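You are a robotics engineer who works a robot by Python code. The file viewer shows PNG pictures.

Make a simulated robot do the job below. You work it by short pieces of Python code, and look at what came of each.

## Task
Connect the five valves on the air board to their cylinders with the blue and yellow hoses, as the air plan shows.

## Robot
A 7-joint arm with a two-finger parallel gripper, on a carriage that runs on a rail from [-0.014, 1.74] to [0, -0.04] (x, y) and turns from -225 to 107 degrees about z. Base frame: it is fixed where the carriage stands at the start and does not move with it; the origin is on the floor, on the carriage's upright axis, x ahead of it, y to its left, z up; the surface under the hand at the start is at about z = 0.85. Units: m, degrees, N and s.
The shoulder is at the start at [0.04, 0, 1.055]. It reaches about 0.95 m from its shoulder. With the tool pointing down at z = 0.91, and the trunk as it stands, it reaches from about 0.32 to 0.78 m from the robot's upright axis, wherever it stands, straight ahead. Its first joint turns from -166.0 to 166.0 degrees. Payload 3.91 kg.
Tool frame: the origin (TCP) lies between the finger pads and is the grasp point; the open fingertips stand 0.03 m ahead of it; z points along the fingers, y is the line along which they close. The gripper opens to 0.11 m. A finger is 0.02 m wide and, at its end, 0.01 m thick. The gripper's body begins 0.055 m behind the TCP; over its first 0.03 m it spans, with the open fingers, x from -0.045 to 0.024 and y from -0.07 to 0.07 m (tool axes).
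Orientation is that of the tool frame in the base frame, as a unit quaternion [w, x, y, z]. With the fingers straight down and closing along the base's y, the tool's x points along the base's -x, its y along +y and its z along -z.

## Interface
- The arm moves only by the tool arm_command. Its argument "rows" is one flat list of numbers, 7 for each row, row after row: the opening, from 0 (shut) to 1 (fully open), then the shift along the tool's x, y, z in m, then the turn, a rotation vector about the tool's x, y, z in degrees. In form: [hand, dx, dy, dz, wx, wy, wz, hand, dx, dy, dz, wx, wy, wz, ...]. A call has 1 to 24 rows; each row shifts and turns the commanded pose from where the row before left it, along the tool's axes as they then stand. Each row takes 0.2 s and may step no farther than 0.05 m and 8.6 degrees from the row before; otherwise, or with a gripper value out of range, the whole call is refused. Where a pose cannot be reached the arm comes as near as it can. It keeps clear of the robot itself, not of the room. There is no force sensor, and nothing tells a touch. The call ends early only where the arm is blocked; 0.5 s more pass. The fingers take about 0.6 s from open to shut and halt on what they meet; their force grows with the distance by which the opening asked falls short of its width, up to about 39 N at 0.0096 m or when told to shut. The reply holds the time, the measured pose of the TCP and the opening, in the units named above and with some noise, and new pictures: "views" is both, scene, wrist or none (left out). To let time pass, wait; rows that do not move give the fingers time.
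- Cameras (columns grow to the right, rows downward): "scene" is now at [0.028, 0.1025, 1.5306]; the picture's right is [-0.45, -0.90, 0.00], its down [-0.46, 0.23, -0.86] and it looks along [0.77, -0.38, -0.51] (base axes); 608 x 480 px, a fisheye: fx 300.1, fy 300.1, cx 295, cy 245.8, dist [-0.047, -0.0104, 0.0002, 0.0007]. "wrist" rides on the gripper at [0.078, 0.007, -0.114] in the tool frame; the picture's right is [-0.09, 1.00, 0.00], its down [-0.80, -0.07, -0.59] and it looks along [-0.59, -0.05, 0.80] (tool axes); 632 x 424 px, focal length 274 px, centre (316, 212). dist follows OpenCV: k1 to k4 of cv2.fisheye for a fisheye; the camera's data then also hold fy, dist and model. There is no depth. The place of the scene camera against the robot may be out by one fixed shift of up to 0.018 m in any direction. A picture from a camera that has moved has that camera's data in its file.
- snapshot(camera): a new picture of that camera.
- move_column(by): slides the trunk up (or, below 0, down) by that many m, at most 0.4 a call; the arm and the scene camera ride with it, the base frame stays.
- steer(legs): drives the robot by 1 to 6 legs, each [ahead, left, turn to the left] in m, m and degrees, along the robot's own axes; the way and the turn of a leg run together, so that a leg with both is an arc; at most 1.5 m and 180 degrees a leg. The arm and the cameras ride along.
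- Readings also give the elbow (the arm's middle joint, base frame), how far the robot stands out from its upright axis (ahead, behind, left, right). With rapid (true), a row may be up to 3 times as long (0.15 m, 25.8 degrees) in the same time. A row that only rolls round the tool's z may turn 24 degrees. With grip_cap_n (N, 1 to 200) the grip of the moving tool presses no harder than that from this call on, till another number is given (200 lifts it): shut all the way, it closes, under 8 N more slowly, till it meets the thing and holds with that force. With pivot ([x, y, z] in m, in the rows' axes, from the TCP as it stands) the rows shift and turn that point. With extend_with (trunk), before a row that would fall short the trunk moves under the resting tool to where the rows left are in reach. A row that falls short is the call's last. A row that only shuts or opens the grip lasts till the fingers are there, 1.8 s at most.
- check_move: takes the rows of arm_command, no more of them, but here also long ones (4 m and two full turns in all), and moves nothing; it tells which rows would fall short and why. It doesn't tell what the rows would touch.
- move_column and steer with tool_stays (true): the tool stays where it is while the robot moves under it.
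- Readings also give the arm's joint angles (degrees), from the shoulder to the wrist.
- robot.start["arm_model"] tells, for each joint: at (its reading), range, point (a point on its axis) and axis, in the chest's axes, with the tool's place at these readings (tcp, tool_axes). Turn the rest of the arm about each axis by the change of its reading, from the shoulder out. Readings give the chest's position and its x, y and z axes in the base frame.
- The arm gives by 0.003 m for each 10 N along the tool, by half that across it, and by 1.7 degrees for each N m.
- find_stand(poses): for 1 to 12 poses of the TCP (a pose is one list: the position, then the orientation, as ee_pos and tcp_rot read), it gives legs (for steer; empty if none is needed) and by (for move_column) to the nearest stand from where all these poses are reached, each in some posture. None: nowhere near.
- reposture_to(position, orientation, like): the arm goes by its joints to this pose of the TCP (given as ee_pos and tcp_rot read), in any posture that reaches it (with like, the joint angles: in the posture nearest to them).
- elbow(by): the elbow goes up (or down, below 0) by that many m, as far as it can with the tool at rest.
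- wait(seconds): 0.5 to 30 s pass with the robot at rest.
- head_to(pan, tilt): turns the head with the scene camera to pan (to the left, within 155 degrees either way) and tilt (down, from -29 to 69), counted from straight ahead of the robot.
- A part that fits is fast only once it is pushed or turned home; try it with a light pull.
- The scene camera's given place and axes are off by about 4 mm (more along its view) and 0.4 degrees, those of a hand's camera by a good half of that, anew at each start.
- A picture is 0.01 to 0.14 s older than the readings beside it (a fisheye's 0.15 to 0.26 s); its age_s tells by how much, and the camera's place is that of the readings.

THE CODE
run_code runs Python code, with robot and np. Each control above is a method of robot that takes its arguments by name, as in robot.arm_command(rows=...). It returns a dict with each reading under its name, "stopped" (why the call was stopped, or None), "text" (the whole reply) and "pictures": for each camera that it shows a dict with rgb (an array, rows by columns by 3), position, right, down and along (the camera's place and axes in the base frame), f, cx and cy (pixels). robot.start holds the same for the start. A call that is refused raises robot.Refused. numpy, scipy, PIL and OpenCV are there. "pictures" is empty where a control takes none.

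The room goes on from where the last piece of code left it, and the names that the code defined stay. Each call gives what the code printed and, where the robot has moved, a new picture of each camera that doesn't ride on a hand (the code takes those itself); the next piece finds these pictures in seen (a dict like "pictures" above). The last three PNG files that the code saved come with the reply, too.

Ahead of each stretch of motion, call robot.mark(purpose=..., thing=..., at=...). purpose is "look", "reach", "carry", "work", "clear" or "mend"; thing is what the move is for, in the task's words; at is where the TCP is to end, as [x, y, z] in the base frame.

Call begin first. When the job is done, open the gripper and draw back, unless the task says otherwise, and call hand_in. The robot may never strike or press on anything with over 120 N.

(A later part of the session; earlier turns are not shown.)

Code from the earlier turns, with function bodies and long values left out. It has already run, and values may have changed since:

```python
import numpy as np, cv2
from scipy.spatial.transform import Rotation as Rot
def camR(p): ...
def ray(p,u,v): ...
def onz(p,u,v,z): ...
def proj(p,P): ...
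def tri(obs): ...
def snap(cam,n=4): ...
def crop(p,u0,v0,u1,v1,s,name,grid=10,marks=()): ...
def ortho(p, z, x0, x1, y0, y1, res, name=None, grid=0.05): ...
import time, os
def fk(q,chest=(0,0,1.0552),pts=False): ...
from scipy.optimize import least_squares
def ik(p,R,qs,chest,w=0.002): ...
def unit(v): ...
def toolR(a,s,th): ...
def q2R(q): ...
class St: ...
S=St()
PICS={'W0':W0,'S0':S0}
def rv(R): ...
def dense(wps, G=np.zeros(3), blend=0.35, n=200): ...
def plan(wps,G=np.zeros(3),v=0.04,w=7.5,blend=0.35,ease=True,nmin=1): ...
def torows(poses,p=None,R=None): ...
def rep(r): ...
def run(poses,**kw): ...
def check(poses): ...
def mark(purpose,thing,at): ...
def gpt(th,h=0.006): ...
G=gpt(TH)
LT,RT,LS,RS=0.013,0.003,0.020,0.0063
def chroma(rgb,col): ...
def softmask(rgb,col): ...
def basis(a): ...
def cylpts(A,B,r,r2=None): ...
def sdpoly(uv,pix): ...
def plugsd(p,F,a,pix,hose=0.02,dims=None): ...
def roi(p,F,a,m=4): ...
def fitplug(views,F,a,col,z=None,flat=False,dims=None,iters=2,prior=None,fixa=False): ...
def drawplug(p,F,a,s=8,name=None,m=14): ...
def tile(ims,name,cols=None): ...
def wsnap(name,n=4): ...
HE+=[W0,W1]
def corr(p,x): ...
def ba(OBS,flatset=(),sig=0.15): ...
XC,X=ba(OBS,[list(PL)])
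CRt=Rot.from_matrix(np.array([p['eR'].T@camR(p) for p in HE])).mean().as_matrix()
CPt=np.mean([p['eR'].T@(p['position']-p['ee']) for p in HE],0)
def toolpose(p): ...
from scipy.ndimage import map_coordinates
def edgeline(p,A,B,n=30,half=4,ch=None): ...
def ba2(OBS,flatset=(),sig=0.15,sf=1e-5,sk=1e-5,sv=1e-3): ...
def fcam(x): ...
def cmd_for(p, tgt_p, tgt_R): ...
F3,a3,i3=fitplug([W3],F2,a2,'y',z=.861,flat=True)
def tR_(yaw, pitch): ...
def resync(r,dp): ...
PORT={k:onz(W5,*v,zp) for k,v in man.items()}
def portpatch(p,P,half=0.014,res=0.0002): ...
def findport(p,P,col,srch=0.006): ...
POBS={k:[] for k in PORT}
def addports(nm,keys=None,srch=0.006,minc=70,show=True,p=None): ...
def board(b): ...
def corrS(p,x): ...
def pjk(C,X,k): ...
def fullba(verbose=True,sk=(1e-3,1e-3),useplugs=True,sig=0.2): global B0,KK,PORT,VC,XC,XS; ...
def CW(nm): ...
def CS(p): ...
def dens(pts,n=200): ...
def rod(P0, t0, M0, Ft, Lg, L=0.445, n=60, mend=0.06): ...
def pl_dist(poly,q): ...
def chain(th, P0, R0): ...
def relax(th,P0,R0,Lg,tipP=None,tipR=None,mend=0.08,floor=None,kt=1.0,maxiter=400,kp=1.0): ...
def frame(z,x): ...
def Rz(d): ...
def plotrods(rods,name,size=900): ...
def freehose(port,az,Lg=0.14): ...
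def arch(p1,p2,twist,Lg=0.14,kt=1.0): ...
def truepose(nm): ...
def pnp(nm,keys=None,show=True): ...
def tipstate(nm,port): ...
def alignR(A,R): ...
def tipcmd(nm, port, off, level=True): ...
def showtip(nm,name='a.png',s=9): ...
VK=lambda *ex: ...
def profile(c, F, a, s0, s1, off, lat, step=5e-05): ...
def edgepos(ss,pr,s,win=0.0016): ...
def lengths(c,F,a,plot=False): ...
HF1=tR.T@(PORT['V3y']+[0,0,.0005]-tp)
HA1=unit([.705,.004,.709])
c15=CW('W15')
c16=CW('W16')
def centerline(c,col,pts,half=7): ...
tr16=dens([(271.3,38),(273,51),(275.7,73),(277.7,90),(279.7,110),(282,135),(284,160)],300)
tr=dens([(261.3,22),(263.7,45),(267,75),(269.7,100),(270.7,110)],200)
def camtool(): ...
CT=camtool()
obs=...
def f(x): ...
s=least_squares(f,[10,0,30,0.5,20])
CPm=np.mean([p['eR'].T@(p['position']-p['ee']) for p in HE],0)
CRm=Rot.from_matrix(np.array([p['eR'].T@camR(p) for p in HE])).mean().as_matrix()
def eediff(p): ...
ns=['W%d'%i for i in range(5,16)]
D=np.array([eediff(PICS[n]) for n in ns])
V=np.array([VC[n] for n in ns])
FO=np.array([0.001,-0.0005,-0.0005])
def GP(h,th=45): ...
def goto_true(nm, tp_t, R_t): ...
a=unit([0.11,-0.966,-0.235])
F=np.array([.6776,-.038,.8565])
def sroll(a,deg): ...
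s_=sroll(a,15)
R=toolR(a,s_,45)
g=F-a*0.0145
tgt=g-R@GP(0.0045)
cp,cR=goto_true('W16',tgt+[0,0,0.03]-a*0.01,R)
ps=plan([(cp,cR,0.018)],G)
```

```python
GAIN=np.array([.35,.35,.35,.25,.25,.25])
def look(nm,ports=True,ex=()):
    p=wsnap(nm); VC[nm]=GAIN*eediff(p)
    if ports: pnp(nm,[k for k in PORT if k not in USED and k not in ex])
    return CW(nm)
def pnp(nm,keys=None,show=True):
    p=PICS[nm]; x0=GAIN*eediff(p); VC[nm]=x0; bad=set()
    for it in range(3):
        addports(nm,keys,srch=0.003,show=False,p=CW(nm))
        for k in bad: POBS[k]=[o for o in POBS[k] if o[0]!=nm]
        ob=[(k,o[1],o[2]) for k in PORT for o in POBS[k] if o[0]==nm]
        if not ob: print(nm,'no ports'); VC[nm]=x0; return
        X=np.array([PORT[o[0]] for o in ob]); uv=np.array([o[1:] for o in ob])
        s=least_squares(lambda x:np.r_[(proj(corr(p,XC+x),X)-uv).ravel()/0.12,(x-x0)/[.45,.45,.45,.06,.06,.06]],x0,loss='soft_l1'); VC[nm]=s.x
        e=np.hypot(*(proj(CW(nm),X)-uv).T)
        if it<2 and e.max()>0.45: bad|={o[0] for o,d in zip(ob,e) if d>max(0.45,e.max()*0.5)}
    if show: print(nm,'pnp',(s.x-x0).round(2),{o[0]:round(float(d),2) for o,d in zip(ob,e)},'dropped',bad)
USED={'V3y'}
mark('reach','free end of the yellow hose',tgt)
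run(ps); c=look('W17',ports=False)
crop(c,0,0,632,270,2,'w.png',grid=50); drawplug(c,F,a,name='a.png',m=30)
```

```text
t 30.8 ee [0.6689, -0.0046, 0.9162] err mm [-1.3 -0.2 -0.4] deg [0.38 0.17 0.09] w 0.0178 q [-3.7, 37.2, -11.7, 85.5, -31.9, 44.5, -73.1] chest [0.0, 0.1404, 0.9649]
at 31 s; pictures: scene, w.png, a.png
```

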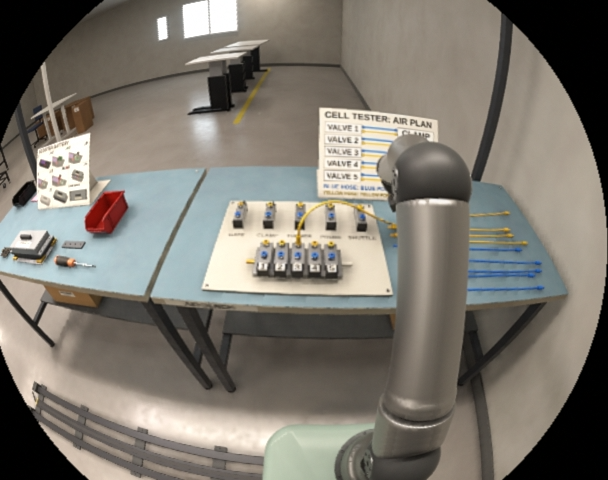

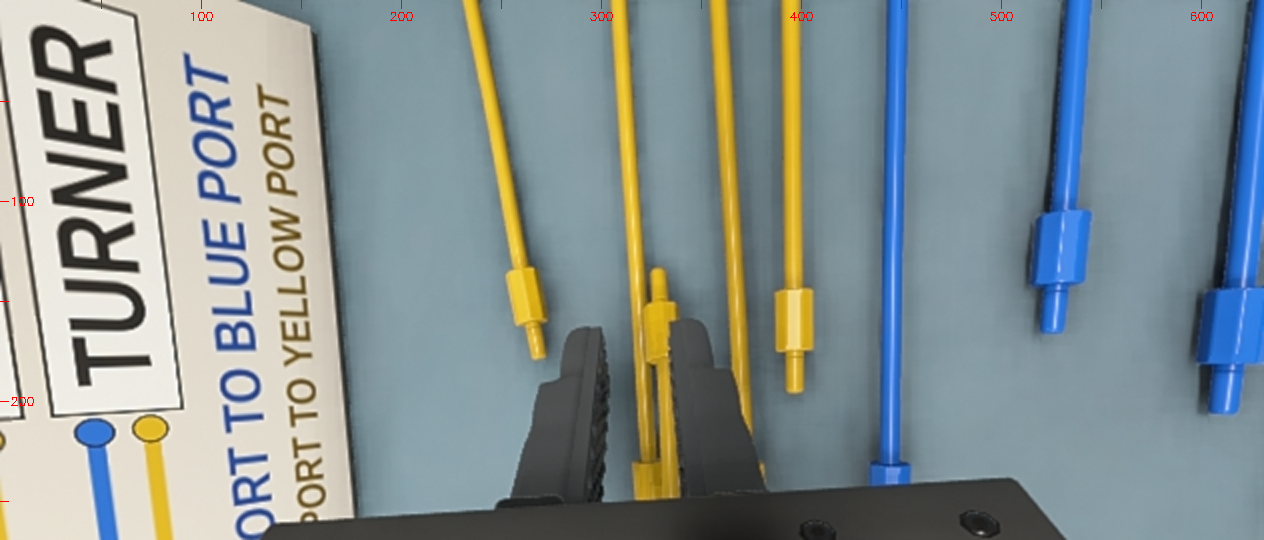

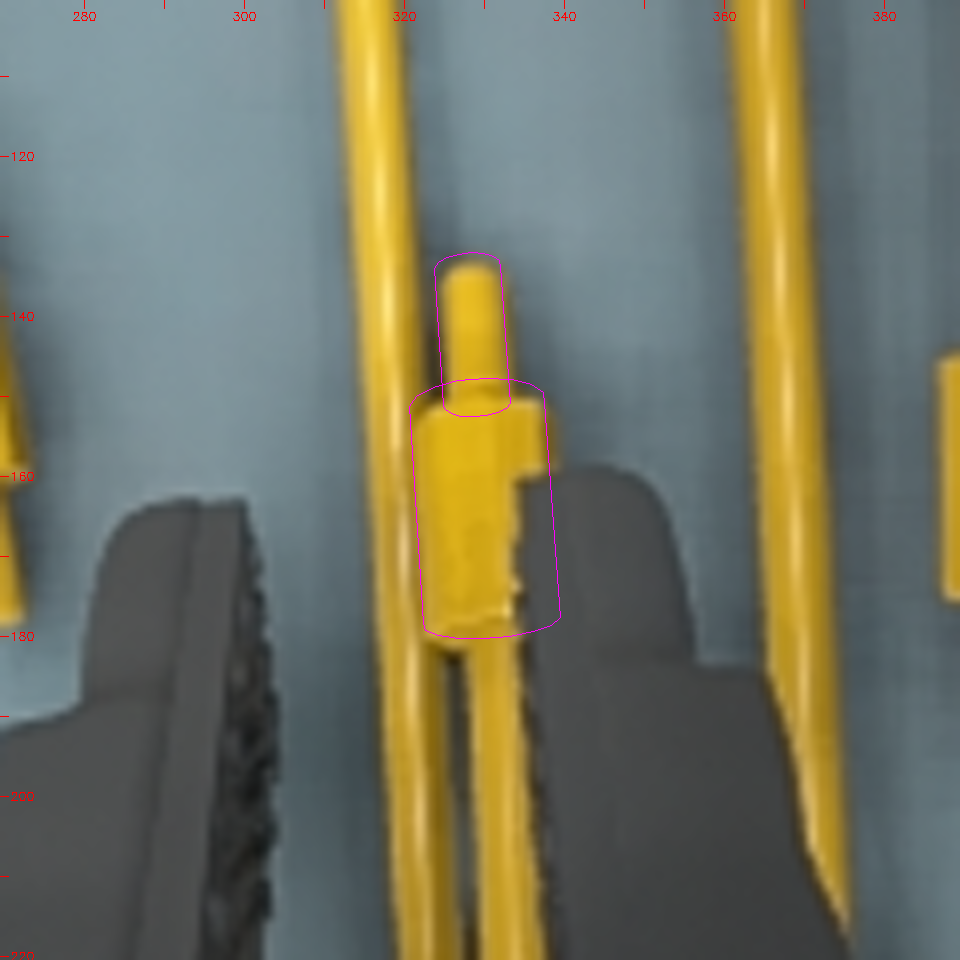

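```python
F=np.array([.6773,-.0371,.8565]); g=F-a*0.0145; tgt=g-R@GP(0.0045)
cp,cR=goto_true('W17',tgt,R)
run(plan([(cp+s_*0.013,cR,0.017),(cp+[0,0,-0.0005],cR,0.017)],G,v=0.015,blend=0.2)); c=look('W18',ports=False)
def graspstate(nm,F,a):
    tp,tR=truepose(nm); f=tR.T@(F-tp)-FO; al=tR.T@a; C1=np.array([-0.01,0,0.03]); sn=np.array([al[2],0,-al[0]])
    print('h %.1f  along %.1f  lateral %.1f  axis'%((f-C1)@sn*1e3,(f-C1)@al*1e3,(f[1]-al[1]*0.014)*1e3),al.round(3),'corner z %.4f'%(tp+tR@(C1+FO))[2])
    return (f-C1)@sn,(f-C1)@al,f[1]-al[1]*0.014,tR@sn
graspstate('W18',F,a); drawplug(c,F,a,name='a.png',m=25)
```

```text
t 32.1 ee [0.6706, -0.0151, 0.8841] err mm [-0.4  0.4  0.4] deg [-0.09  0.17 -0.28] w 0.0178 q [-3.8, 40.2, -12.9, 86.4, -33.2, 41.0, -70.6] chest [-0.0001, 0.1404, 0.965]  
h 6.1  along 14.4  lateral -0.1  axis [ 0.702 -0.005  0.712] corner z 0.8541
at 32 s; pictures: scene, a.png
```

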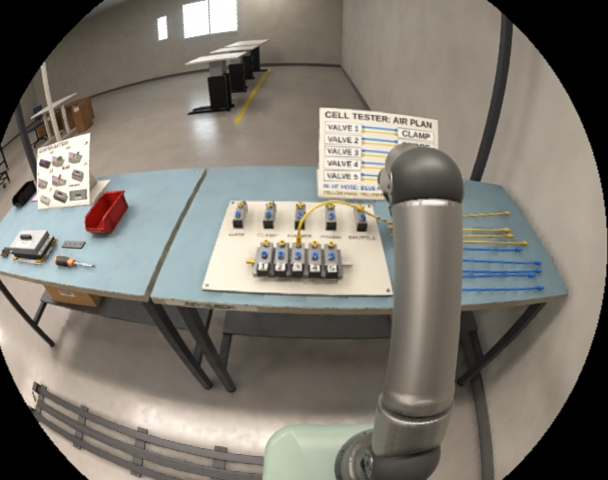

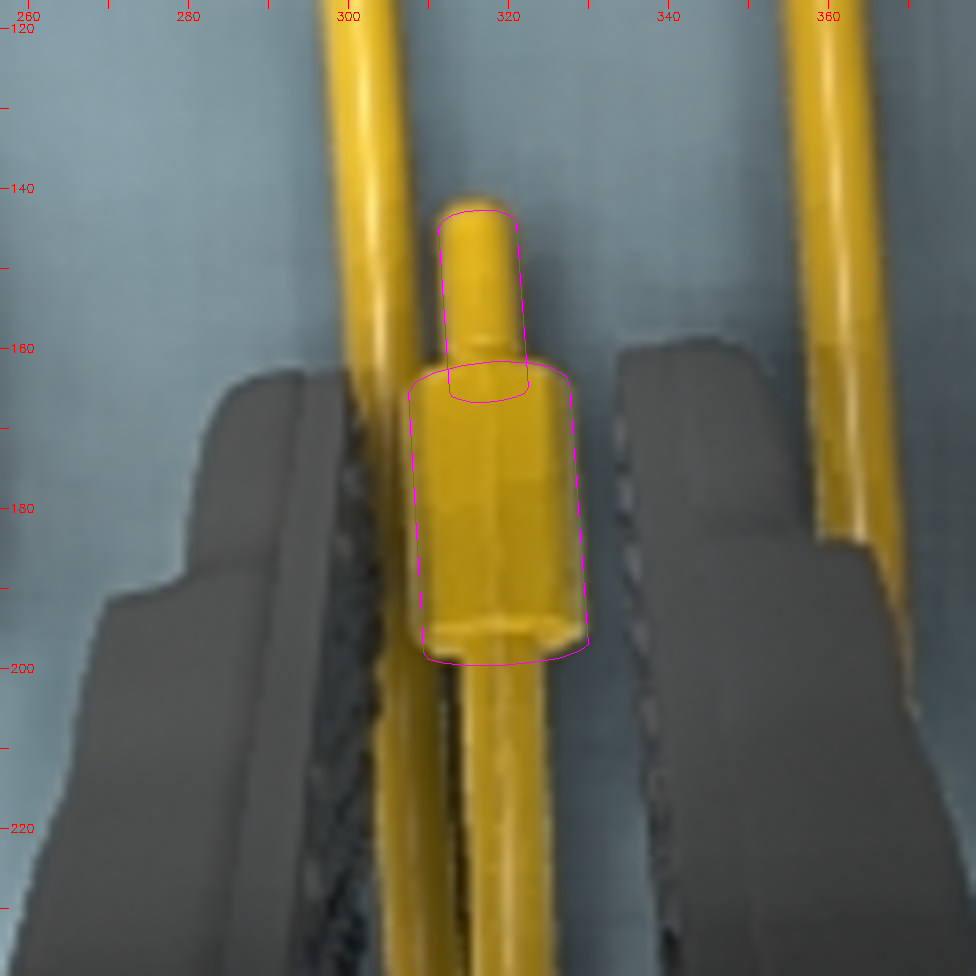

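```python
def axprof(c,F,a,off,s0,s1,lat=(-.0012,0,.0012)):
    return profile(c,F,a,s0,s1,off,lat,step=0.00025)
for n in ('W17','W18'):
    c=CW(n)
    for k,(x,y,a0) in {'Y2':(.6315,-.0203,(0,1,0)),'Y5':(.735,-.04,(-.17,1,0)),'B4':(.5579,-.0373,(0,1,0))}.items():
        Fi,ai,ii=fitplug([c],(x,y,.8563),a0,k[0].lower(),z=.8563,flat=True); print(n,k,Fi.round(4),ii,lengths(c,Fi,ai)[0])
    print(n,'free',lengths(c,F,a)[0])
c=CW('W18'); Fi,ai,ii=fitplug([c],(.6315,-.0203,.8563),(0,1,0),'y',z=.8563,flat=True)
tile([drawplug(c,Fi,ai,s=10,m=6),drawplug(c,F,a,s=10,m=6),drawplug(CW('W3'),np.array([0.5217,-0.0904,0.8599]),a3,s=10,m=6)],'a.png')
crop(c,0,0,632,270,2,'w.png',grid=50)
```

```text
W17 Y2 [ 0.6309 -0.0193  0.8563] {'rms': 0.075, 'grow': array([0.22])} tip 14.01(79) front -0.55(74) rear -19.72(98) len 33.73
W17 Y5 [ 0.7285 -0.033   0.8563] {'rms': 0.079, 'grow': array([0.24])} tip 13.58(57) front -0.20(47) rear -19.58(26) len 33.16
W17 B4 [ 0.5569 -0.0366  0.8563] {'rms': 0.106, 'grow': array([-0.15])} tip 14.09(47) front -0.23(76) rear -19.58(43) len 33.67
W17 free tip 13.02(68) front 0.38(27) rear -20.51(36) len 33.53
W18 Y2 [ 0.6312 -0.0196  0.8563] {'rms': 0.073, 'grow': array([0.12])} tip 13.70(109) front -0.58(65) rear -19.60(93) len 33.30
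W18 Y5 [ 0.7283 -0.0332  0.8563] {'rms': 0.084, 'grow': array([0.2])} tip 13.59(74) front -0.21(67) rear -19.61(41) len 33.21
W18 B4 [ 0.5577 -0.0366  0.8563] {'rms': 0.121, 'grow': array([-0.36])} tip 13.47(38) front -0.25(82) rear -19.66(87) len 33.12
W18 free tip 13.72(60) front 1.34(35) rear -20.14(60) len 33.86
at 32 s; pictures: w.png
```

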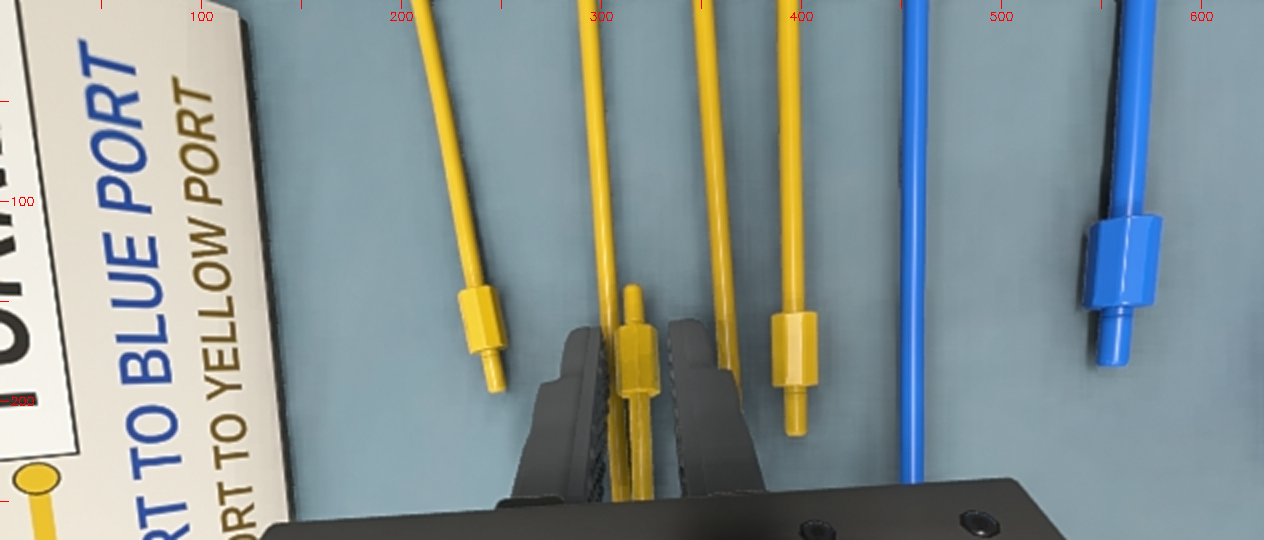

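```python
p_=S.p+s_*0.0013
run([(p_,S.R,0.017),(p_,S.R,0.0)]); c=look('W19',ports=False)
graspstate('W19',F,a); drawplug(c,F,a,name='a.png',m=25)
for k,(x,y,a0) in {'Y2':(.6315,-.0203,(0,1,0)),'Y5':(.729,-.034,(-.17,1,0)),'B4':(.5579,-.0373,(0,1,0))}.items():
    Fi,ai,ii=fitplug([c],(x,y,.8563),a0,k[0].lower(),z=.8563,flat=True); print(k,Fi.round(4),ii,lengths(c,Fi,ai)[0])
```

```text
t 32.9 ee [0.6694, -0.0156, 0.8847] err mm [-1.3  0.2 -0.3] deg [ 0.42  0.34 -0.26] w 0.0115 q [-3.3, 40.0, -12.5, 86.4, -32.8, 41.0, -71.2] chest [0.0, 0.1404, 0.9649]  
h 4.2  along 13.9  lateral -1.0  axis [ 0.707 -0.007  0.707] corner z 0.8555
Y2 [ 0.6302 -0.02    0.8563] {'rms': 0.075, 'grow': array([0.16])} tip 13.82(105) front -0.58(66) rear -19.71(105) len 33.53
Y5 [ 0.7277 -0.0336  0.8563] {'rms': 0.085, 'grow': array([0.23])} tip 13.66(72) front -0.15(57) rear -19.73(35) len 33.39
B4 [ 0.5563 -0.0371  0.8563] {'rms': 0.128, 'grow': array([-0.28])} tip 14.05(51) front -0.26(89) rear -19.70(91) len 33.75
at 33 s; pictures: scene, a.png
```

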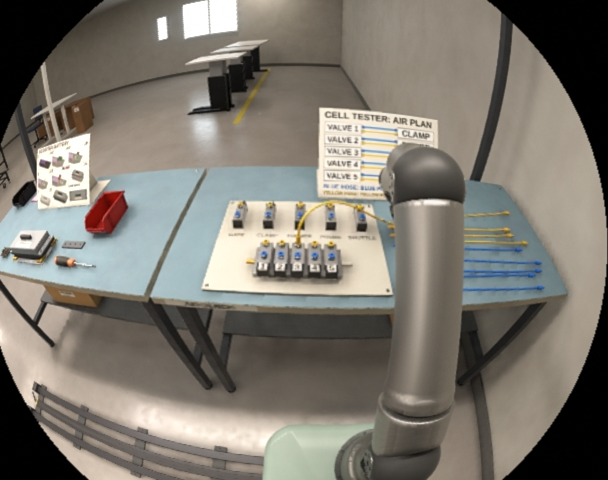

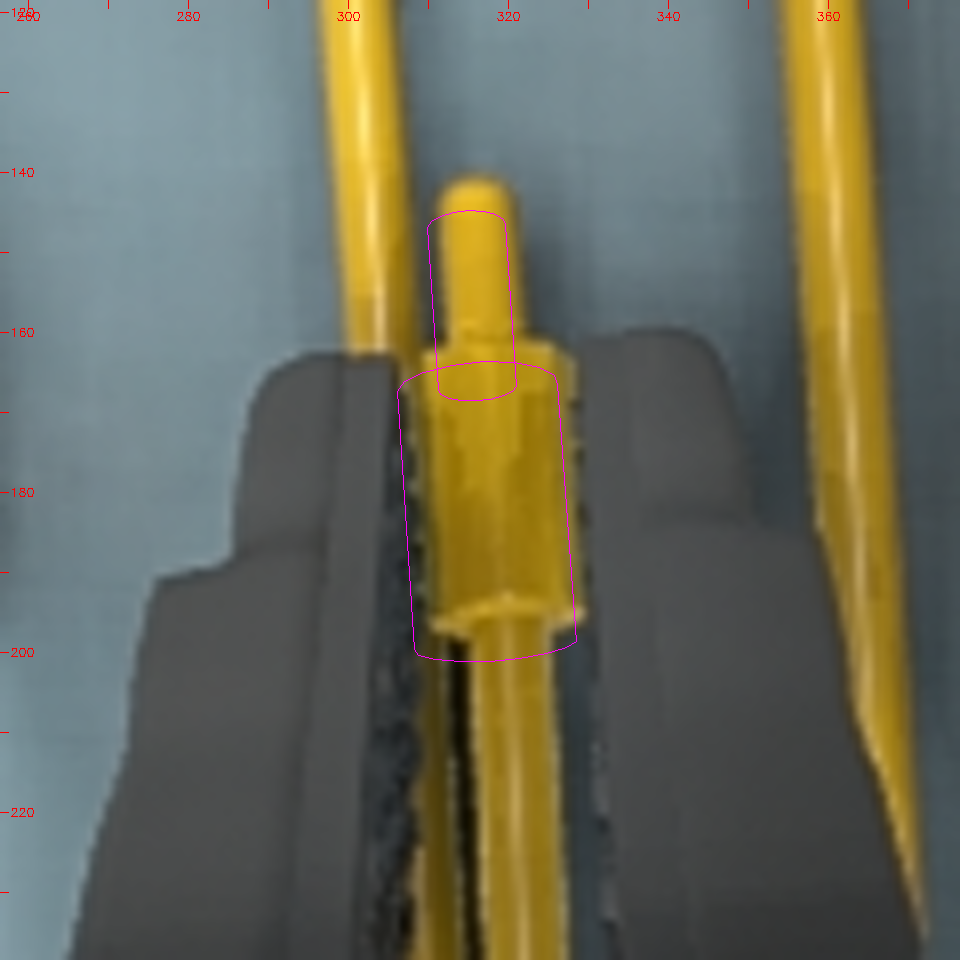

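```python
def handfromrest(nm,F,a,col,dz=0.0,umin=309,umax=328):
    # in-hand pose from the picture at closing: the tip keeps its height, the axis its slope
    c=dict(CW(nm)); occ=np.ones(c['rgb'].shape[:2],bool); V_,U_=np.mgrid[:424,:632]; uu=U_-0.045*(V_-165)
    occ[(uu>=umin)&(uu<=umax)]=False; c['occ']=occ; tz=(F+a*LT)[2]+dz; az=a[2]
    F1,a1,ii=fitplug([c],F,a,col,prior=lambda F_,a_:[((F_+a_*LT)[2]-tz)*2e4,(a_[2]-az)*500])
    tp,tR=truepose(nm); f=tR.T@(F1-tp); al=tR.T@a1; print('in hand',(f*1e3).round(2),al.round(3),ii); return f,al,F1,a1
HF,HA,F1,a1=handfromrest('W19',F,a,'y',dz=0.0005)
P=PORT['GATEy']; Rg=tR_(85,45); tT=HF+HA*LT
wps=[(S.p+s_*0.025,S.R,0),(np.array([.678,.02,.96]),tR_(95,-25),0),(np.array([.69,.12,1.04]),tR_(92,5),0),(np.array([.705,.28,1.06]),tR_(88,35),0),(P+[-0.002,-0.03,0.045]-Rg@tT,Rg,0)]
ps=plan(wps,G); check(ps+[(P+[0,0,-0.02]-Rg@tT,Rg,0)])
```

```text
in hand [ 5.83 -0.75 36.68] [ 0.707 -0.008  0.707] {'rms': 0.096, 'grow': array([0.18])}
17 every row is in reach
at 33 s; pictures: scene
```

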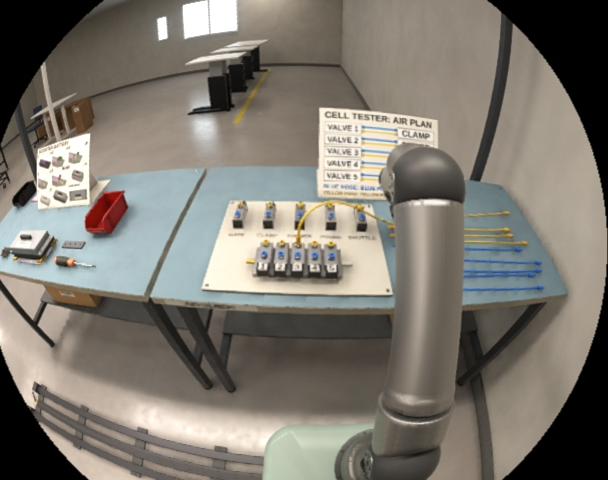

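```python
def ok(ps): 
    r=robot.check_move(rows=torows(ps if len(ps)<=24 else [ps[int(round(i))] for i in np.linspace(0,len(ps)-1,24)])); 
    good='every row is in reach' in r['text']
    if not good: print(r['text'])
    return good
if ok(ps):
    mark('carry','yellow hose to the GATE cylinder',P-Rg@HF)
    run(ps); c=look('W20'); tipstate('W20','GATEy')
    crop(c,0,0,632,270,2,'w.png',grid=50); tile([crop(PICS[n],303,135,335,205,12,None) for n in ('W6','W19','W20')],'a.png')
```

```text
t 36.6 ee [0.7119, 0.4409, 0.9933] err mm [ 2.5 -0.1  2.6] deg [ 0.12  0.33 -0.04] w 0.0115 q [-3.4, 52.2, 23.0, 51.9, 26.8, 63.5, -78.5] chest [-0.0014, 0.1398, 0.9661]  
W20 pnp [ 0.19 -0.06  1.21 -0.01  0.01  0.  ] {'GATEb': 0.17, 'GATEy': 0.29} dropped set()
tip - port (mm) [ -1.89 -29.85  47.48] axis [ 0.001  0.003 -1.   ]
at 37 s; pictures: scene, w.png, a.png
```

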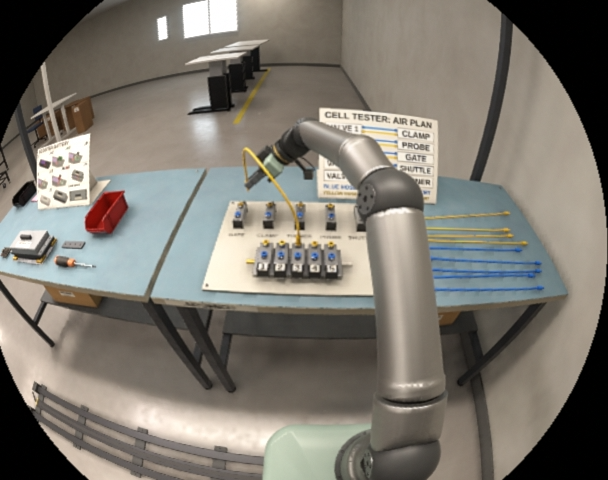

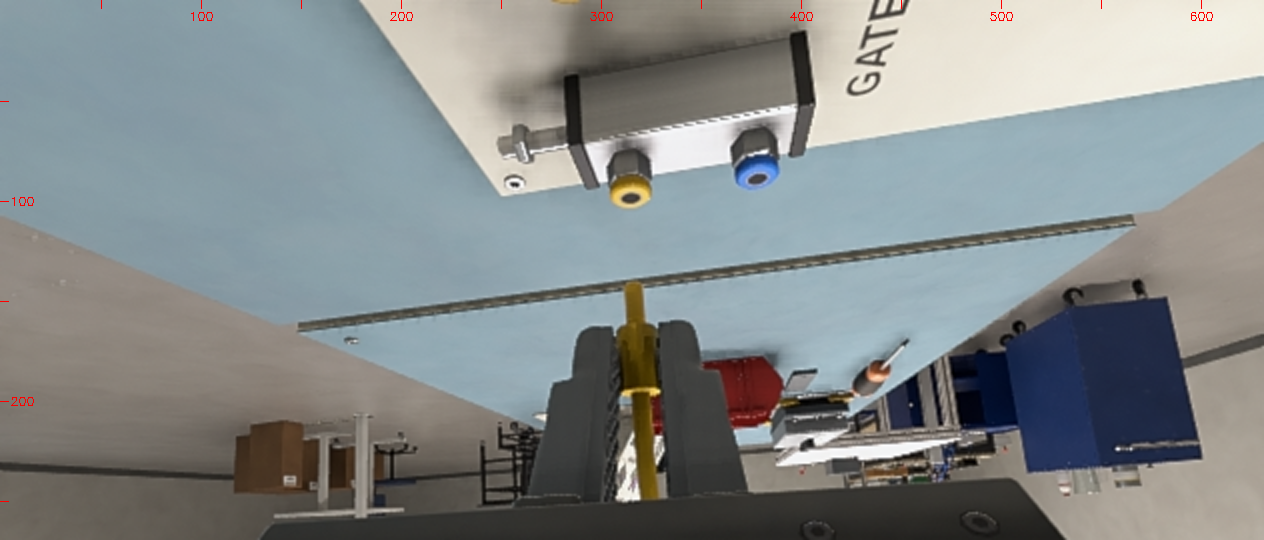

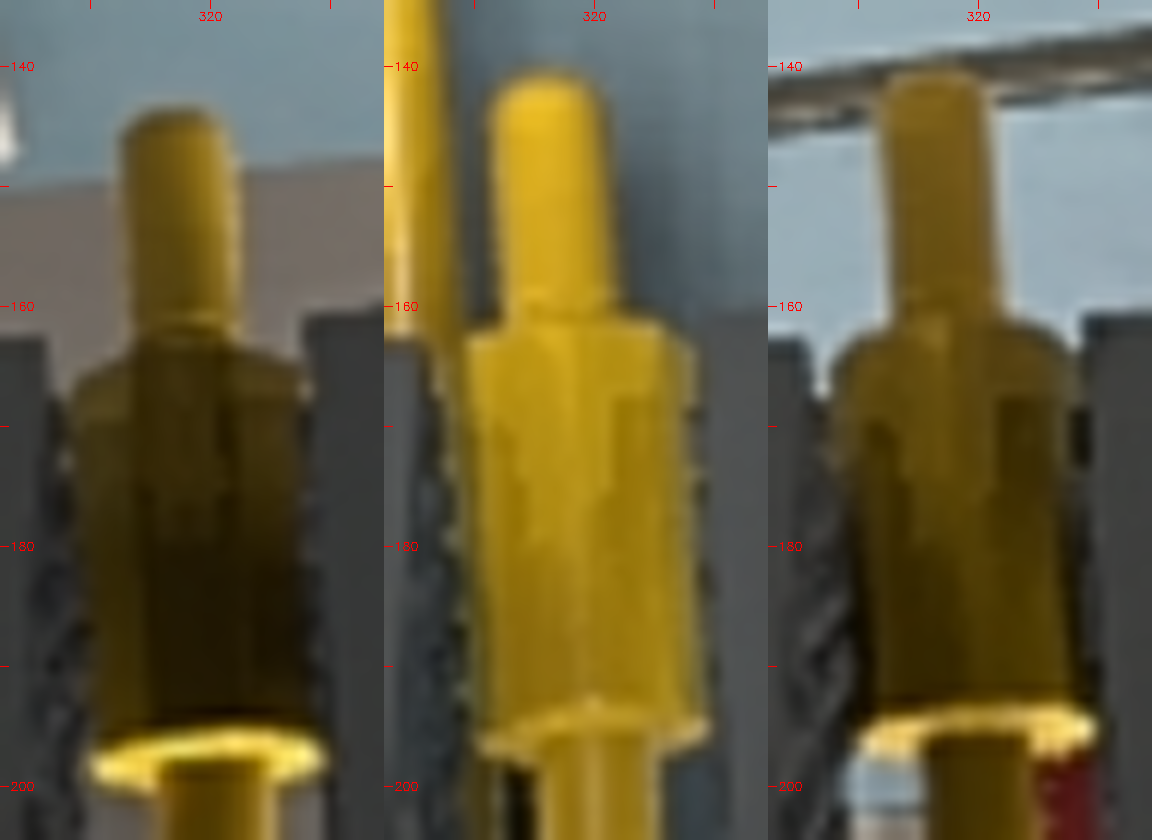

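```python
from scipy.special import erf
from scipy.ndimage import gaussian_filter
SH=dict(ls=0.020,lt=0.014,ch=0.0008,rt=0.003,ro=0.0065,sg=0.42,k=0.6,s2=1.0)
def polysd(uv,pix):
    # convex polygon in order
    e=np.roll(uv,-1,0)-uv; n=np.c_[e[:,1],-e[:,0]]; L=np.linalg.norm(n,axis=1); m=L>1e-6; n=n[m]/L[m,None]; q=uv[m]
    if ((uv.mean(0)-q)*n).sum(1).mean()>0: n=-n
    return (pix@n.T-(q*n).sum(1)).max(1)
def synth(c,F,a,rho,grid,sh):
    U,V=grid; pix=np.c_[U.ravel(),V.ravel()].astype(float); soft=lambda sd:0.5*(1-erf(sd/(sh['sg']*1.414)))
    w=np.array(c['position'])-F; n=unit(w-a*(w@a)); l=np.cross(a,n)
    an=np.radians(rho+22.5+45*np.arange(8)); oc=sh['ro']*(np.outer(np.cos(an),n)+np.outer(np.sin(an),l)); Fr=F-a*sh['ls']
    # image coordinates along / across the plug
    p0=proj(c,F); pa=unit(proj(c,F+a*0.01)-p0); pl=np.array([-pa[1],pa[0]]); sa=(pix-p0)@pa; sl=(pix-p0)@pl
    tip=soft(sdpoly(proj(c,np.r_[cylpts(F-a*0.003,F+a*(sh['lt']-sh['ch']),sh['rt']),cylpts(F,F+a*sh['lt'],sh['rt']-sh['ch'])]),pix))
    slv=soft(sdpoly(proj(c,np.r_[F+oc,Fr+oc]),pix)); rear=soft(polysd(proj(c,Fr+oc),pix))
    hose=soft(sdpoly(proj(c,cylpts(Fr,Fr-a*0.012,0.003)),pix))
    def hats(x,kn): return [np.interp(x,kn,np.eye(len(kn))[i]) for i in range(len(kn))]
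    B=[]; bg=(1-tip)*(1-slv)*(1-hose); front=(sa>-15)*1.
    for h in hats(sl,[-9,-3,3,9]):
        for g_ in hats(sa,[2,14,22,30]): B.append(bg*front*h*g_)
    for h in hats(sl,[-9,-5,5,9]): B.append(bg*(1-front)*h)
    for h in hats(sl,[-5,-2.5,0,2.5,5]):
        for g_ in hats(sa,[3,24]): B.append(tip*(1-slv)*h*g_)
        B.append(hose*h)
    for h in hats(sl,np.linspace(-10,10,9)):
        B.append(slv*(1-rear)*(1-hose)*h*front); B.append(slv*(1-rear)*(1-hose)*h*(1-front))
    for h in hats(sl,[-9,0,9]): B.append(rear*(1-hose)*h)
    B=np.array(B).reshape(-1,*U.shape); B=B+sh['k']*(B-gaussian_filter(B,(0,sh['s2'],sh['s2']),mode='nearest'))
    return B.reshape(len(B),-1).T,sa,sl
def handfit(nms,HF0,HA0,rho,sh=None,tiltsd=5.,usetip=True,show=None,fixrange=False,free=()):
    sh=dict(sh or SH); c=camtool(); F0=np.array(HF0); a0=unit(HA0); w=unit(F0-c['position']); ey=np.array([0,1.,0]); pv=unit(np.cross(ey,w))
    uv=proj(c,np.array([F0+a0*0.019,F0-a0*0.027])); U,V=np.meshgrid(np.arange(int(uv[:,0].mean())-14,int(uv[:,0].mean())+15),np.arange(int(uv[0,1])-2,int(uv[1,1])+3))
    def un(x):
        a=Rot.from_rotvec(np.radians(ey*x[3]+w*x[4])).apply(a0); s_=dict(sh)
        for i,k in enumerate(free): s_[k]=sh[k]+x[5+i]*(1e-3 if sh[k]<0.1 else 0.2)
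        return F0+(w*x[0]+pv*x[1]+ey*x[2])*1e-3,a,s_
    x=np.zeros(5+len(free))
    for it in range(2):
        F,a,s_=un(x); _,sa,sl=synth(c,F,a,rho,(U,V),s_); p0=proj(c,F); at=lambda s:np.linalg.norm(proj(c,F+a*s)-p0)*np.sign(s)
        m=((np.abs(sa-at(-s_['ls']))<6.5)&(np.abs(sl)<8.5))|((np.abs(sa-1.5)<4.5)&(np.abs(sl)<8.5))
        if usetip: m|=(sa>6)&(sa<at(s_['lt'])+4.5)&(np.abs(sl)<8)
        Ys=[PICS[n]['rgb'][V,U].reshape(-1,3).astype(float)@np.array([[.3,.5],[.59,.0],[.11,-.5]]) for n in nms]
        def f(x,det=False):
            F,a,s_=un(x); B,_,_=synth(c,F,a,rho,(U,V),s_); Bm=B[m]; H=np.linalg.solve(Bm.T@Bm+1e-3*np.eye(B.shape[1]),Bm.T); r=[]
            for Y in Ys: r.append(((Bm@(H@Y[m])-Y[m])*[1,0.3]).ravel()/4)
            if det: return [(B@(H@Y[m]))[:,0]*m for Y in Ys]
            return np.r_[np.concatenate(r),x[0]*(100 if fixrange else 0.2),x[3]/tiltsd*3,x[4]]
        s=least_squares(f,x,loss='soft_l1',diff_step=None,x_scale=1.,jac='3-point',max_nfev=25); x=s.x
    F,a,s_=un(x)
    if show:
        ims=[]
        for Y,Z in zip(Ys,f(x,True)):
            for A in (Y[:,0]*m,Z,(Y[:,0]-Z)*m*3+128): ims.append(np.repeat(cv2.resize(np.clip(A.reshape(U.shape),0,255).astype(np.uint8),None,fx=7,fy=7,interpolation=cv2.INTER_NEAREST)[...,None],3,2))
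        tile(ims,show)
    T=F+a*LT; dT=T-(F0+a0*LT)
    print(nms,'x',x.round(2),'rms %.2f'%np.sqrt(np.mean(s.fun**2)),'tip range %+.2f'%(dT@w*1e3),'F',(F*1e3).round(2),a.round(3))
    return F,a,s_
F_,a_,s1=handfit(['W5','W6'],HF1,HA1,0,fixrange=True,tiltsd=0.05,free=('ls','lt','ch','rt','ro','sg','k'),show='a.png'); print(s1)
```

```text
['W5', 'W6'] x [ 0.   -0.61 -0.1   0.   -0.36 -0.72  0.59  0.18 -0.12  0.38  1.06 -2.07] rms 1.49 tip range +0.00 F [ 3.34 -0.39 36.86] [ 0.705 -0.002  0.709]
{'ls': np.float64(0.01928020133822118), 'lt': np.float64(0.014591853901637225), 'ch': np.float64(0.0009821496482312437), 'rt': np.float64(0.0028805365391350378), 'ro': np.float64(0.006880909923876381), 'sg': np.float64(0.6324513371496684), 'k': np.float64(0.18647653612695125), 's2': 1.0}
at 37 s; pictures: a.png
```

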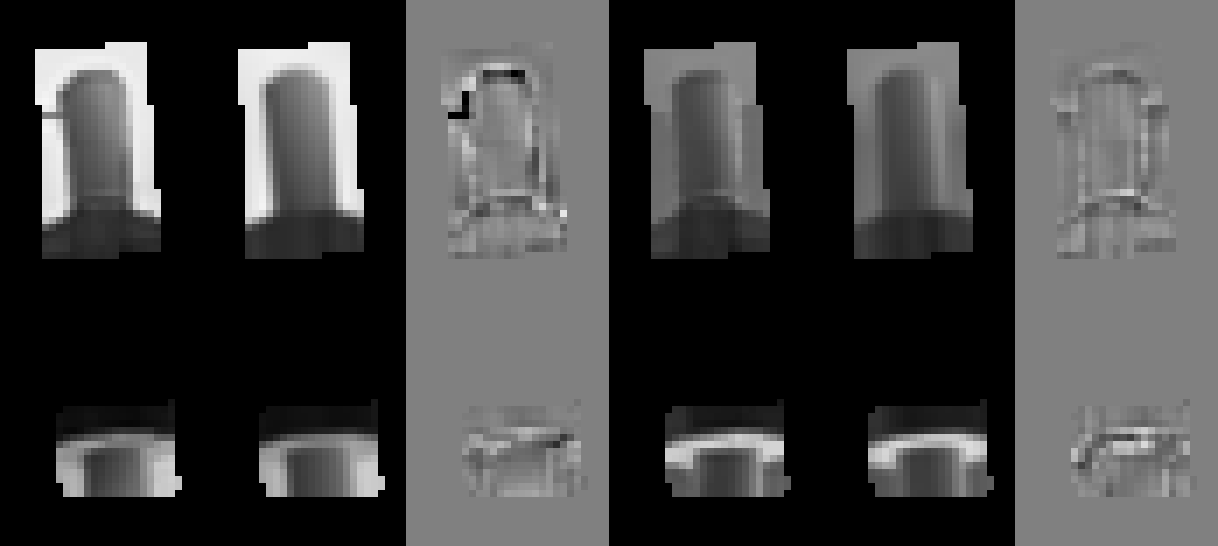

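```python
SH1=dict(s1); F1c,A1c=F_,a_
for n in ('W5','W6','W7','W8'): handfit([n],F1c,A1c,0,sh=SH1)
for n in ('W7','W8'): handfit([n],F1c,A1c,0,sh=SH1,usetip=False)
for rho in (22.5,15,30): Fn,an,_=handfit(['W20'],HF-HA*0.0006,HA,rho,sh=SH1,show='a.png' if rho==22.5 else None)
handfit(['W19'],HF-HA*0.0006,HA,22.5,sh=SH1); handfit(['W4'],F1c,A1c,0,sh=SH1);
```

```text
['W5'] x [ 0.43  0.01 -0.03  0.14 -0.  ] rms 1.78 tip range +0.40 F [ 3.16 -0.43 37.24] [ 0.707 -0.002  0.707]
['W6'] x [-0.3   0.04  0.12  0.23  0.26] rms 1.09 tip range -0.35 F [ 3.51 -0.25 36.61] [0.708 0.002 0.706]
['W7'] x [-0.65  0.1   0.16  0.51  0.34] rms 2.89 tip range -0.77 F [ 3.73 -0.2  36.32] [0.711 0.004 0.703]
['W8'] x [-0.18 -0.01  0.17  0.13  0.42] rms 2.07 tip range -0.21 F [ 3.42 -0.21 36.7 ] [0.707 0.005 0.708]
['W7'] x [0.01 0.04 0.09 0.57 0.2 ] rms 1.27 tip range -0.11 F [ 3.37 -0.29 36.89] [0.712 0.001 0.702]
['W8'] x [-2.47  0.27  0.11  0.42  0.27] rms 1.22 tip range -2.56 F [ 4.71 -0.18 34.78] [0.71  0.003 0.704]
['W20'] x [-0.82  0.17  0.46  1.95  1.49] rms 2.25 tip range -1.26 F [ 5.92 -0.25 35.59] [0.73  0.017 0.684]
['W20'] x [-0.85  0.15  0.47  1.76  1.53] rms 2.22 tip range -1.25 F [ 5.92 -0.24 35.56] [0.727 0.017 0.686]
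['W20'] x [-0.92  0.19  0.5   2.03  1.4 ] rms 2.23 tip range -1.38 F [ 5.98 -0.21 35.51] [0.731 0.015 0.682]
['W19'] x [ 0.89 -0.06  0.02 -0.32 -0.26] rms 0.97 tip range +0.96 F [ 4.96 -0.76 37.02] [ 0.703 -0.012  0.711]
['W4'] x [0.94 0.19 0.33 1.1  0.58] rms 1.90 tip range +0.70 F [ 3.08 -0.09 37.78] [0.718 0.008 0.696]
at 37 s; pictures: a.png
```

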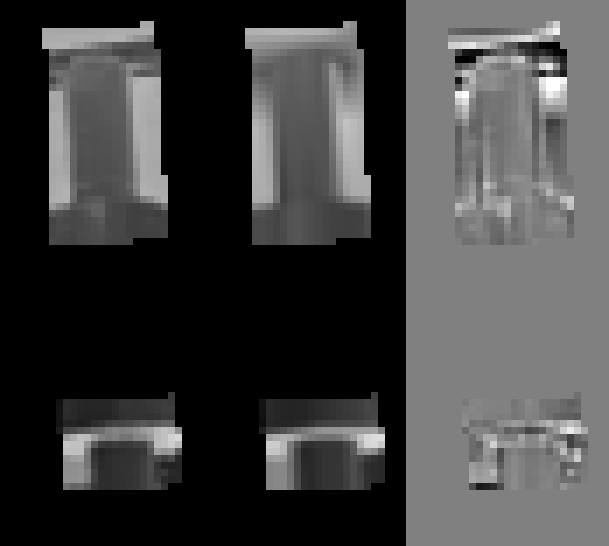

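```python
LT=0.0146; LS=0.0193
HF_tab,HA_tab=HF-HA*0.0006,HA
HF=np.array([5.6,-0.3,35.95])*1e-3; HA=unit([.718,.012,.696])
fullba(verbose=False,sk=(0.3,0.3)); print(VC['W20'].round(2),(GAIN*eediff(PICS['W20'])).round(2))
cp,cR=tipcmd('W20','GATEy',[0,0,0.005])
run(plan([(cp+[0,-0.004,0.013],cR,0),(cp,cR,0)],v=0.025)); c=look('W21'); tipstate('W21','GATEy')
handfit(['W21'],HF,HA,22.5,sh=SH1,show='b.png'); showtip('W21'); crop(c,0,0,632,270,2,'w.png',grid=50)
```

```text
XC [-0.44 -0.98 -1.72 -0.02 -0.2  -0.06] [0.38 0.44 0.53 0.05 0.06 0.03] K [-0.04  0.04] XS [  2.9    2.    -5.85  -0.35   0.03   0.27 -10.59   1.03  -0.63] 
B [  0.38 504.55 313.48 911.65  39.97  39.9  669.09 314.87 902.66  88.3   46.19] [0.06 0.33 0.34 0.45 0.08 0.11 0.35 0.43 0.51 0.13 0.18] cost 86.45391143166735 316
[-0.06  0.31  0.35 -0.07 -0.01 -0.  ] [-0.74  0.59  0.4  -0.01  0.01 -0.  ]
tip - port (mm) [ -3.16 -30.6   46.63] axis [-0.02 -0.01 -1.  ]
t 37.9 ee [0.7111, 0.4705, 0.9499] err mm [-0.6 -0.7  1.1] deg [0.08 0.09 0.02] w 0.0115 q [-5.3, 55.0, 23.7, 54.0, 27.0, 57.1, -80.9] chest [-0.0014, 0.1397, 0.9661]  
W21 no ports
tip - port (mm) [-2.15  0.19  4.33] axis [ 0.004 -0.    -1.   ]
['W21'] x [ 0.38 -0.02 -0.58  0.2  -0.79] rms 1.78 tip range +0.35 F [ 5.41 -0.89 36.28] [ 0.721 -0.001  0.693]
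at 38 s; pictures: scene, b.png, a.png, w.png
```

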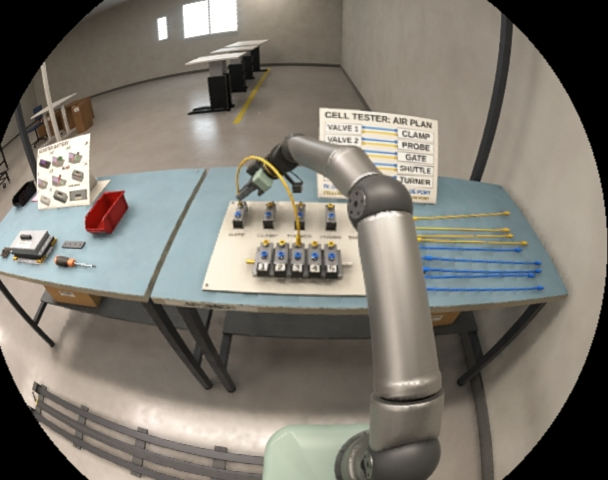

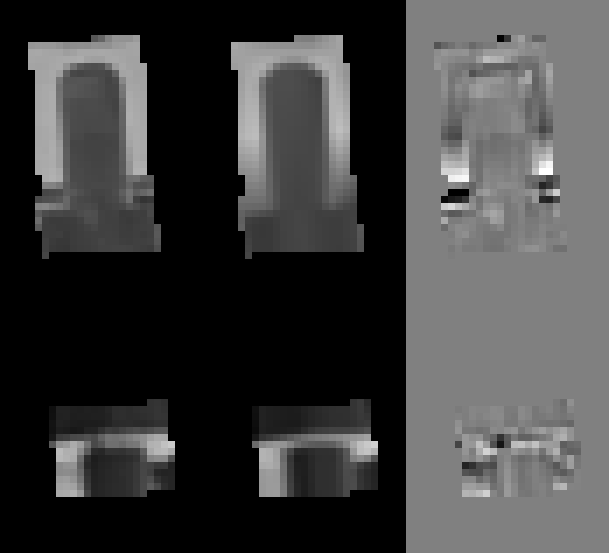

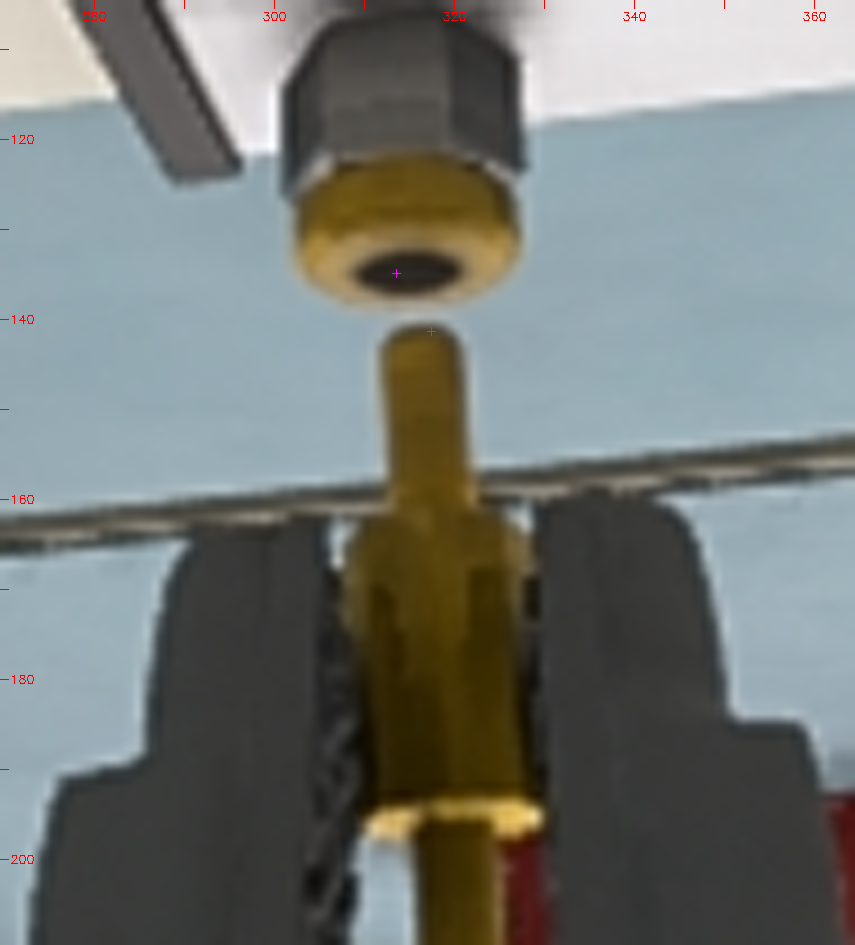

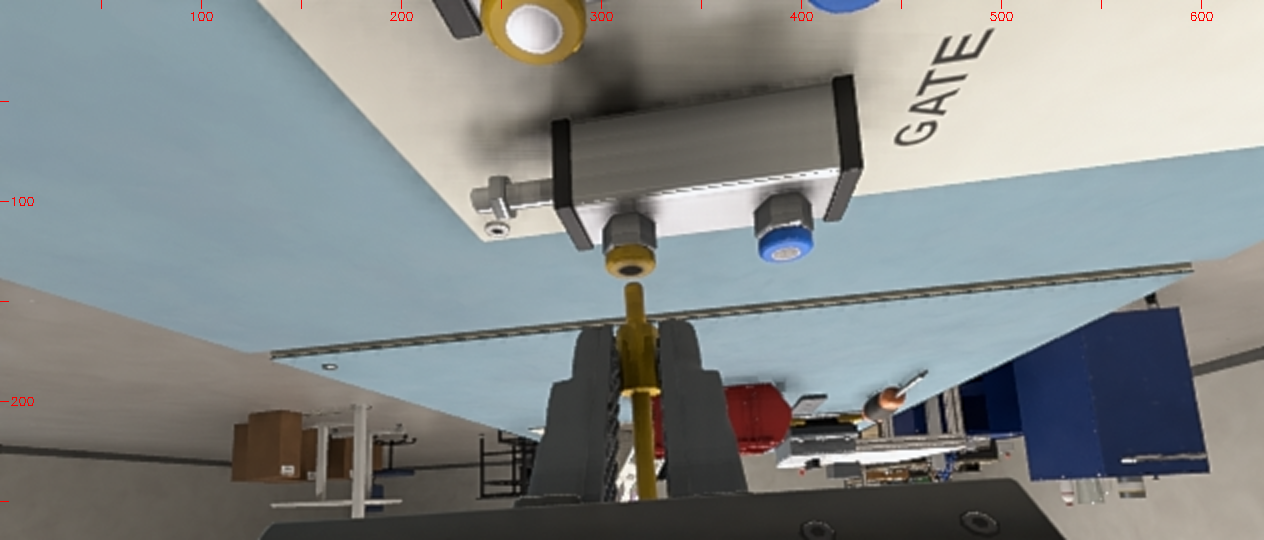

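```python
def findport(p,P,col,srch=0.003):
    res=0.0002; n=24; im,xs=portpatch(p,P,n*res+srch+2*res,res); im=im.astype(np.float32)
    ch=np.stack([im@np.float32([.3,.59,.11]),0.5*(im[...,0]-im[...,2])],-1)
    t=np.arange(-n,n+1)*res; Y,X=np.meshgrid(t,t); rr=np.hypot(X,Y); w=np.clip((0.0048-rr)/0.0008,0,1).astype(np.float32); W=w.sum()
    N=len(xs)-2*n; sc=np.zeros((N,N)); asy=np.zeros((N,N)); var=np.zeros((N,N)); inner=(rr<0.002); ring=(rr>0.004)&(rr<0.0048); con=np.zeros((N,N))
    sgn=1 if col=='y' else -1; gx=(X*w/np.sqrt((X*X*w).sum())).astype(np.float32); gy=gx.T
    for i in range(N):
        for j in range(N):
            q=ch[i:i+2*n+1,j:j+2*n+1]; d=(q-q[::-1,::-1])/2; s=(q+q[::-1,::-1])/2; mu=(s*w[...,None]).sum((0,1))/W
            asy[i,j]=((d*d*w[...,None]).sum()-0.8*((d*gx[...,None]).sum((0,1))**2).sum()-0.8*((d*gy[...,None]).sum((0,1))**2).sum())/W
            var[i,j]=(((s-mu)**2)*w[...,None]).sum()/W; con[i,j]=sgn*(q[ring,1].mean()-q[inner,1].mean())
    sc=(asy+2)/(var+asy+2); s2=np.where(con>4,sc,1); i,j=np.unravel_index(s2.argmin(),sc.shape)
    if not(0<i<N-1 and 0<j<N-1) or s2[i,j]>0.2: return None,0,0
    A=sc[i-1:i+2,j-1:j+2]; g_=np.array([A[2,1]-A[0,1],A[1,2]-A[1,0]])/2; H=np.array([[A[2,1]-2*A[1,1]+A[0,1],(A[2,2]-A[2,0]-A[0,2]+A[0,0])/4],[(A[2,2]-A[2,0]-A[0,2]+A[0,0])/4,A[1,2]-2*A[1,1]+A[1,0]]])
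    d=-np.linalg.solve(H,g_)
    if np.abs(d).max()>1.5: return None,0,0
    return np.array([P[0]+xs[n]+(i+d[0])*res,P[1]+xs[n]+(j+d[1])*res,P[2]]),100*(1-sc[i,j]),var[i,j]
t0=time.time()
old={k:[o for o in POBS[k] if o[0]=='W8'] for k in PORT}
addports('W8',srch=0.002,p=CW('W8')); print(time.time()-t0)
for k in PORT:
    nw=[o for o in POBS[k] if o[0]=='W8']
    if nw and old[k]: print(k,np.round(np.array(nw[0][1:])-old[k][0][1:],2),end=' ')
print(); addports('W21',srch=0.002,p=CW('W21')); pnp('W21'); pnp('W20'); tipstate('W21','GATEy')
```

```text
W8 V1b:[0.1 0.2] c94 | GATEb:- | V1y:[0.1 0. ] c98 | GATEy:- | V2b:[0.1 0. ] c98 | CLAMPb:- | V2y:[0. 0.] c99 | CLAMPy:- | V3b:[ 0.1 -0. ] c98 | TURNERb:- | V3y:[0.1 0. ] c98 | TURNERy:- | V4b:[ 0.1 -0.1] c98 | PROBEb:- | V4y:[ 0.1 -0. ] c99 | PROBEy:- | V5b:[-0.  0.] c98 | SHUTTLEb:- | V5y:[ 0.2 -0.1] c98 | SHUTTLEy:-
7.4443519115448
V1y [0.02 0.04] V2b [0.03 0.07] V2y [-0.    0.04] V3b [-0.01  0.11] V3y [0.09 0.07] V4b [-0.05  0.08] V4y [0.06 0.04] V5b [-0.05  0.  ] V5y [-0.04  0.03] 
W21 GATEb:[-1.   0.4] c87 | GATEy:[-0.8  0.2] c99 | CLAMPy:[0.6 0.1] c81
W21 pnp [ 1.7  -0.35  0.38 -0.02 -0.83 -0.01] {'GATEb': 0.12, 'GATEy': 0.41, 'CLAMPy': 0.09} dropped set()
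W20 pnp [ 0.52 -0.22  0.3   0.01  0.02  0.01] {'GATEb': 0.1, 'GATEy': 0.16} dropped set()
tip - port (mm) [-1.4   0.42  3.95] axis [ 0.006 -0.001 -1.   ]
at 38 s; pictures: none, as the robot has not moved
```

```python
mk=[o[1:] for k in PORT for o in POBS[k] if o[0]=='W21']; print(np.round(mk,2))
pnp('W21',['GATEb','GATEy']); POBS['CLAMPy']=[o for o in POBS['CLAMPy'] if o[0]!='W21']; c=CW('W21'); print(proj(c,PORT['CLAMPy']))
tile([crop(c,236,0,296,45,10,None,marks=mk+[proj(c,PORT['CLAMPy'])]),crop(c,370,100,415,145,10,None,marks=mk)],'a.png')
Fn,an,_=handfit(['W21'],HF,HA,22.5,sh=SH1); HF,HA=Fn,an; tipstate('W21','GATEy')
```

```text
[[392.52 126.48]
 [314.96 134.83]
 [262.02  16.29]]
W21 pnp [ 1.7  -0.35  0.38 -0.02 -0.83 -0.01] {'GATEb': 0.12, 'GATEy': 0.41, 'CLAMPy': 0.09} dropped set()
[262.105039    16.27033573]
['W21'] x [ 0.38 -0.02 -0.58  0.2  -0.79] rms 1.78 tip range +0.35 F [ 5.41 -0.89 36.28] [ 0.721 -0.001  0.693]
tip - port (mm) [-0.59  0.65  3.87] axis [ 0.019 -0.006 -1.   ]
at 38 s; pictures: a.png
```

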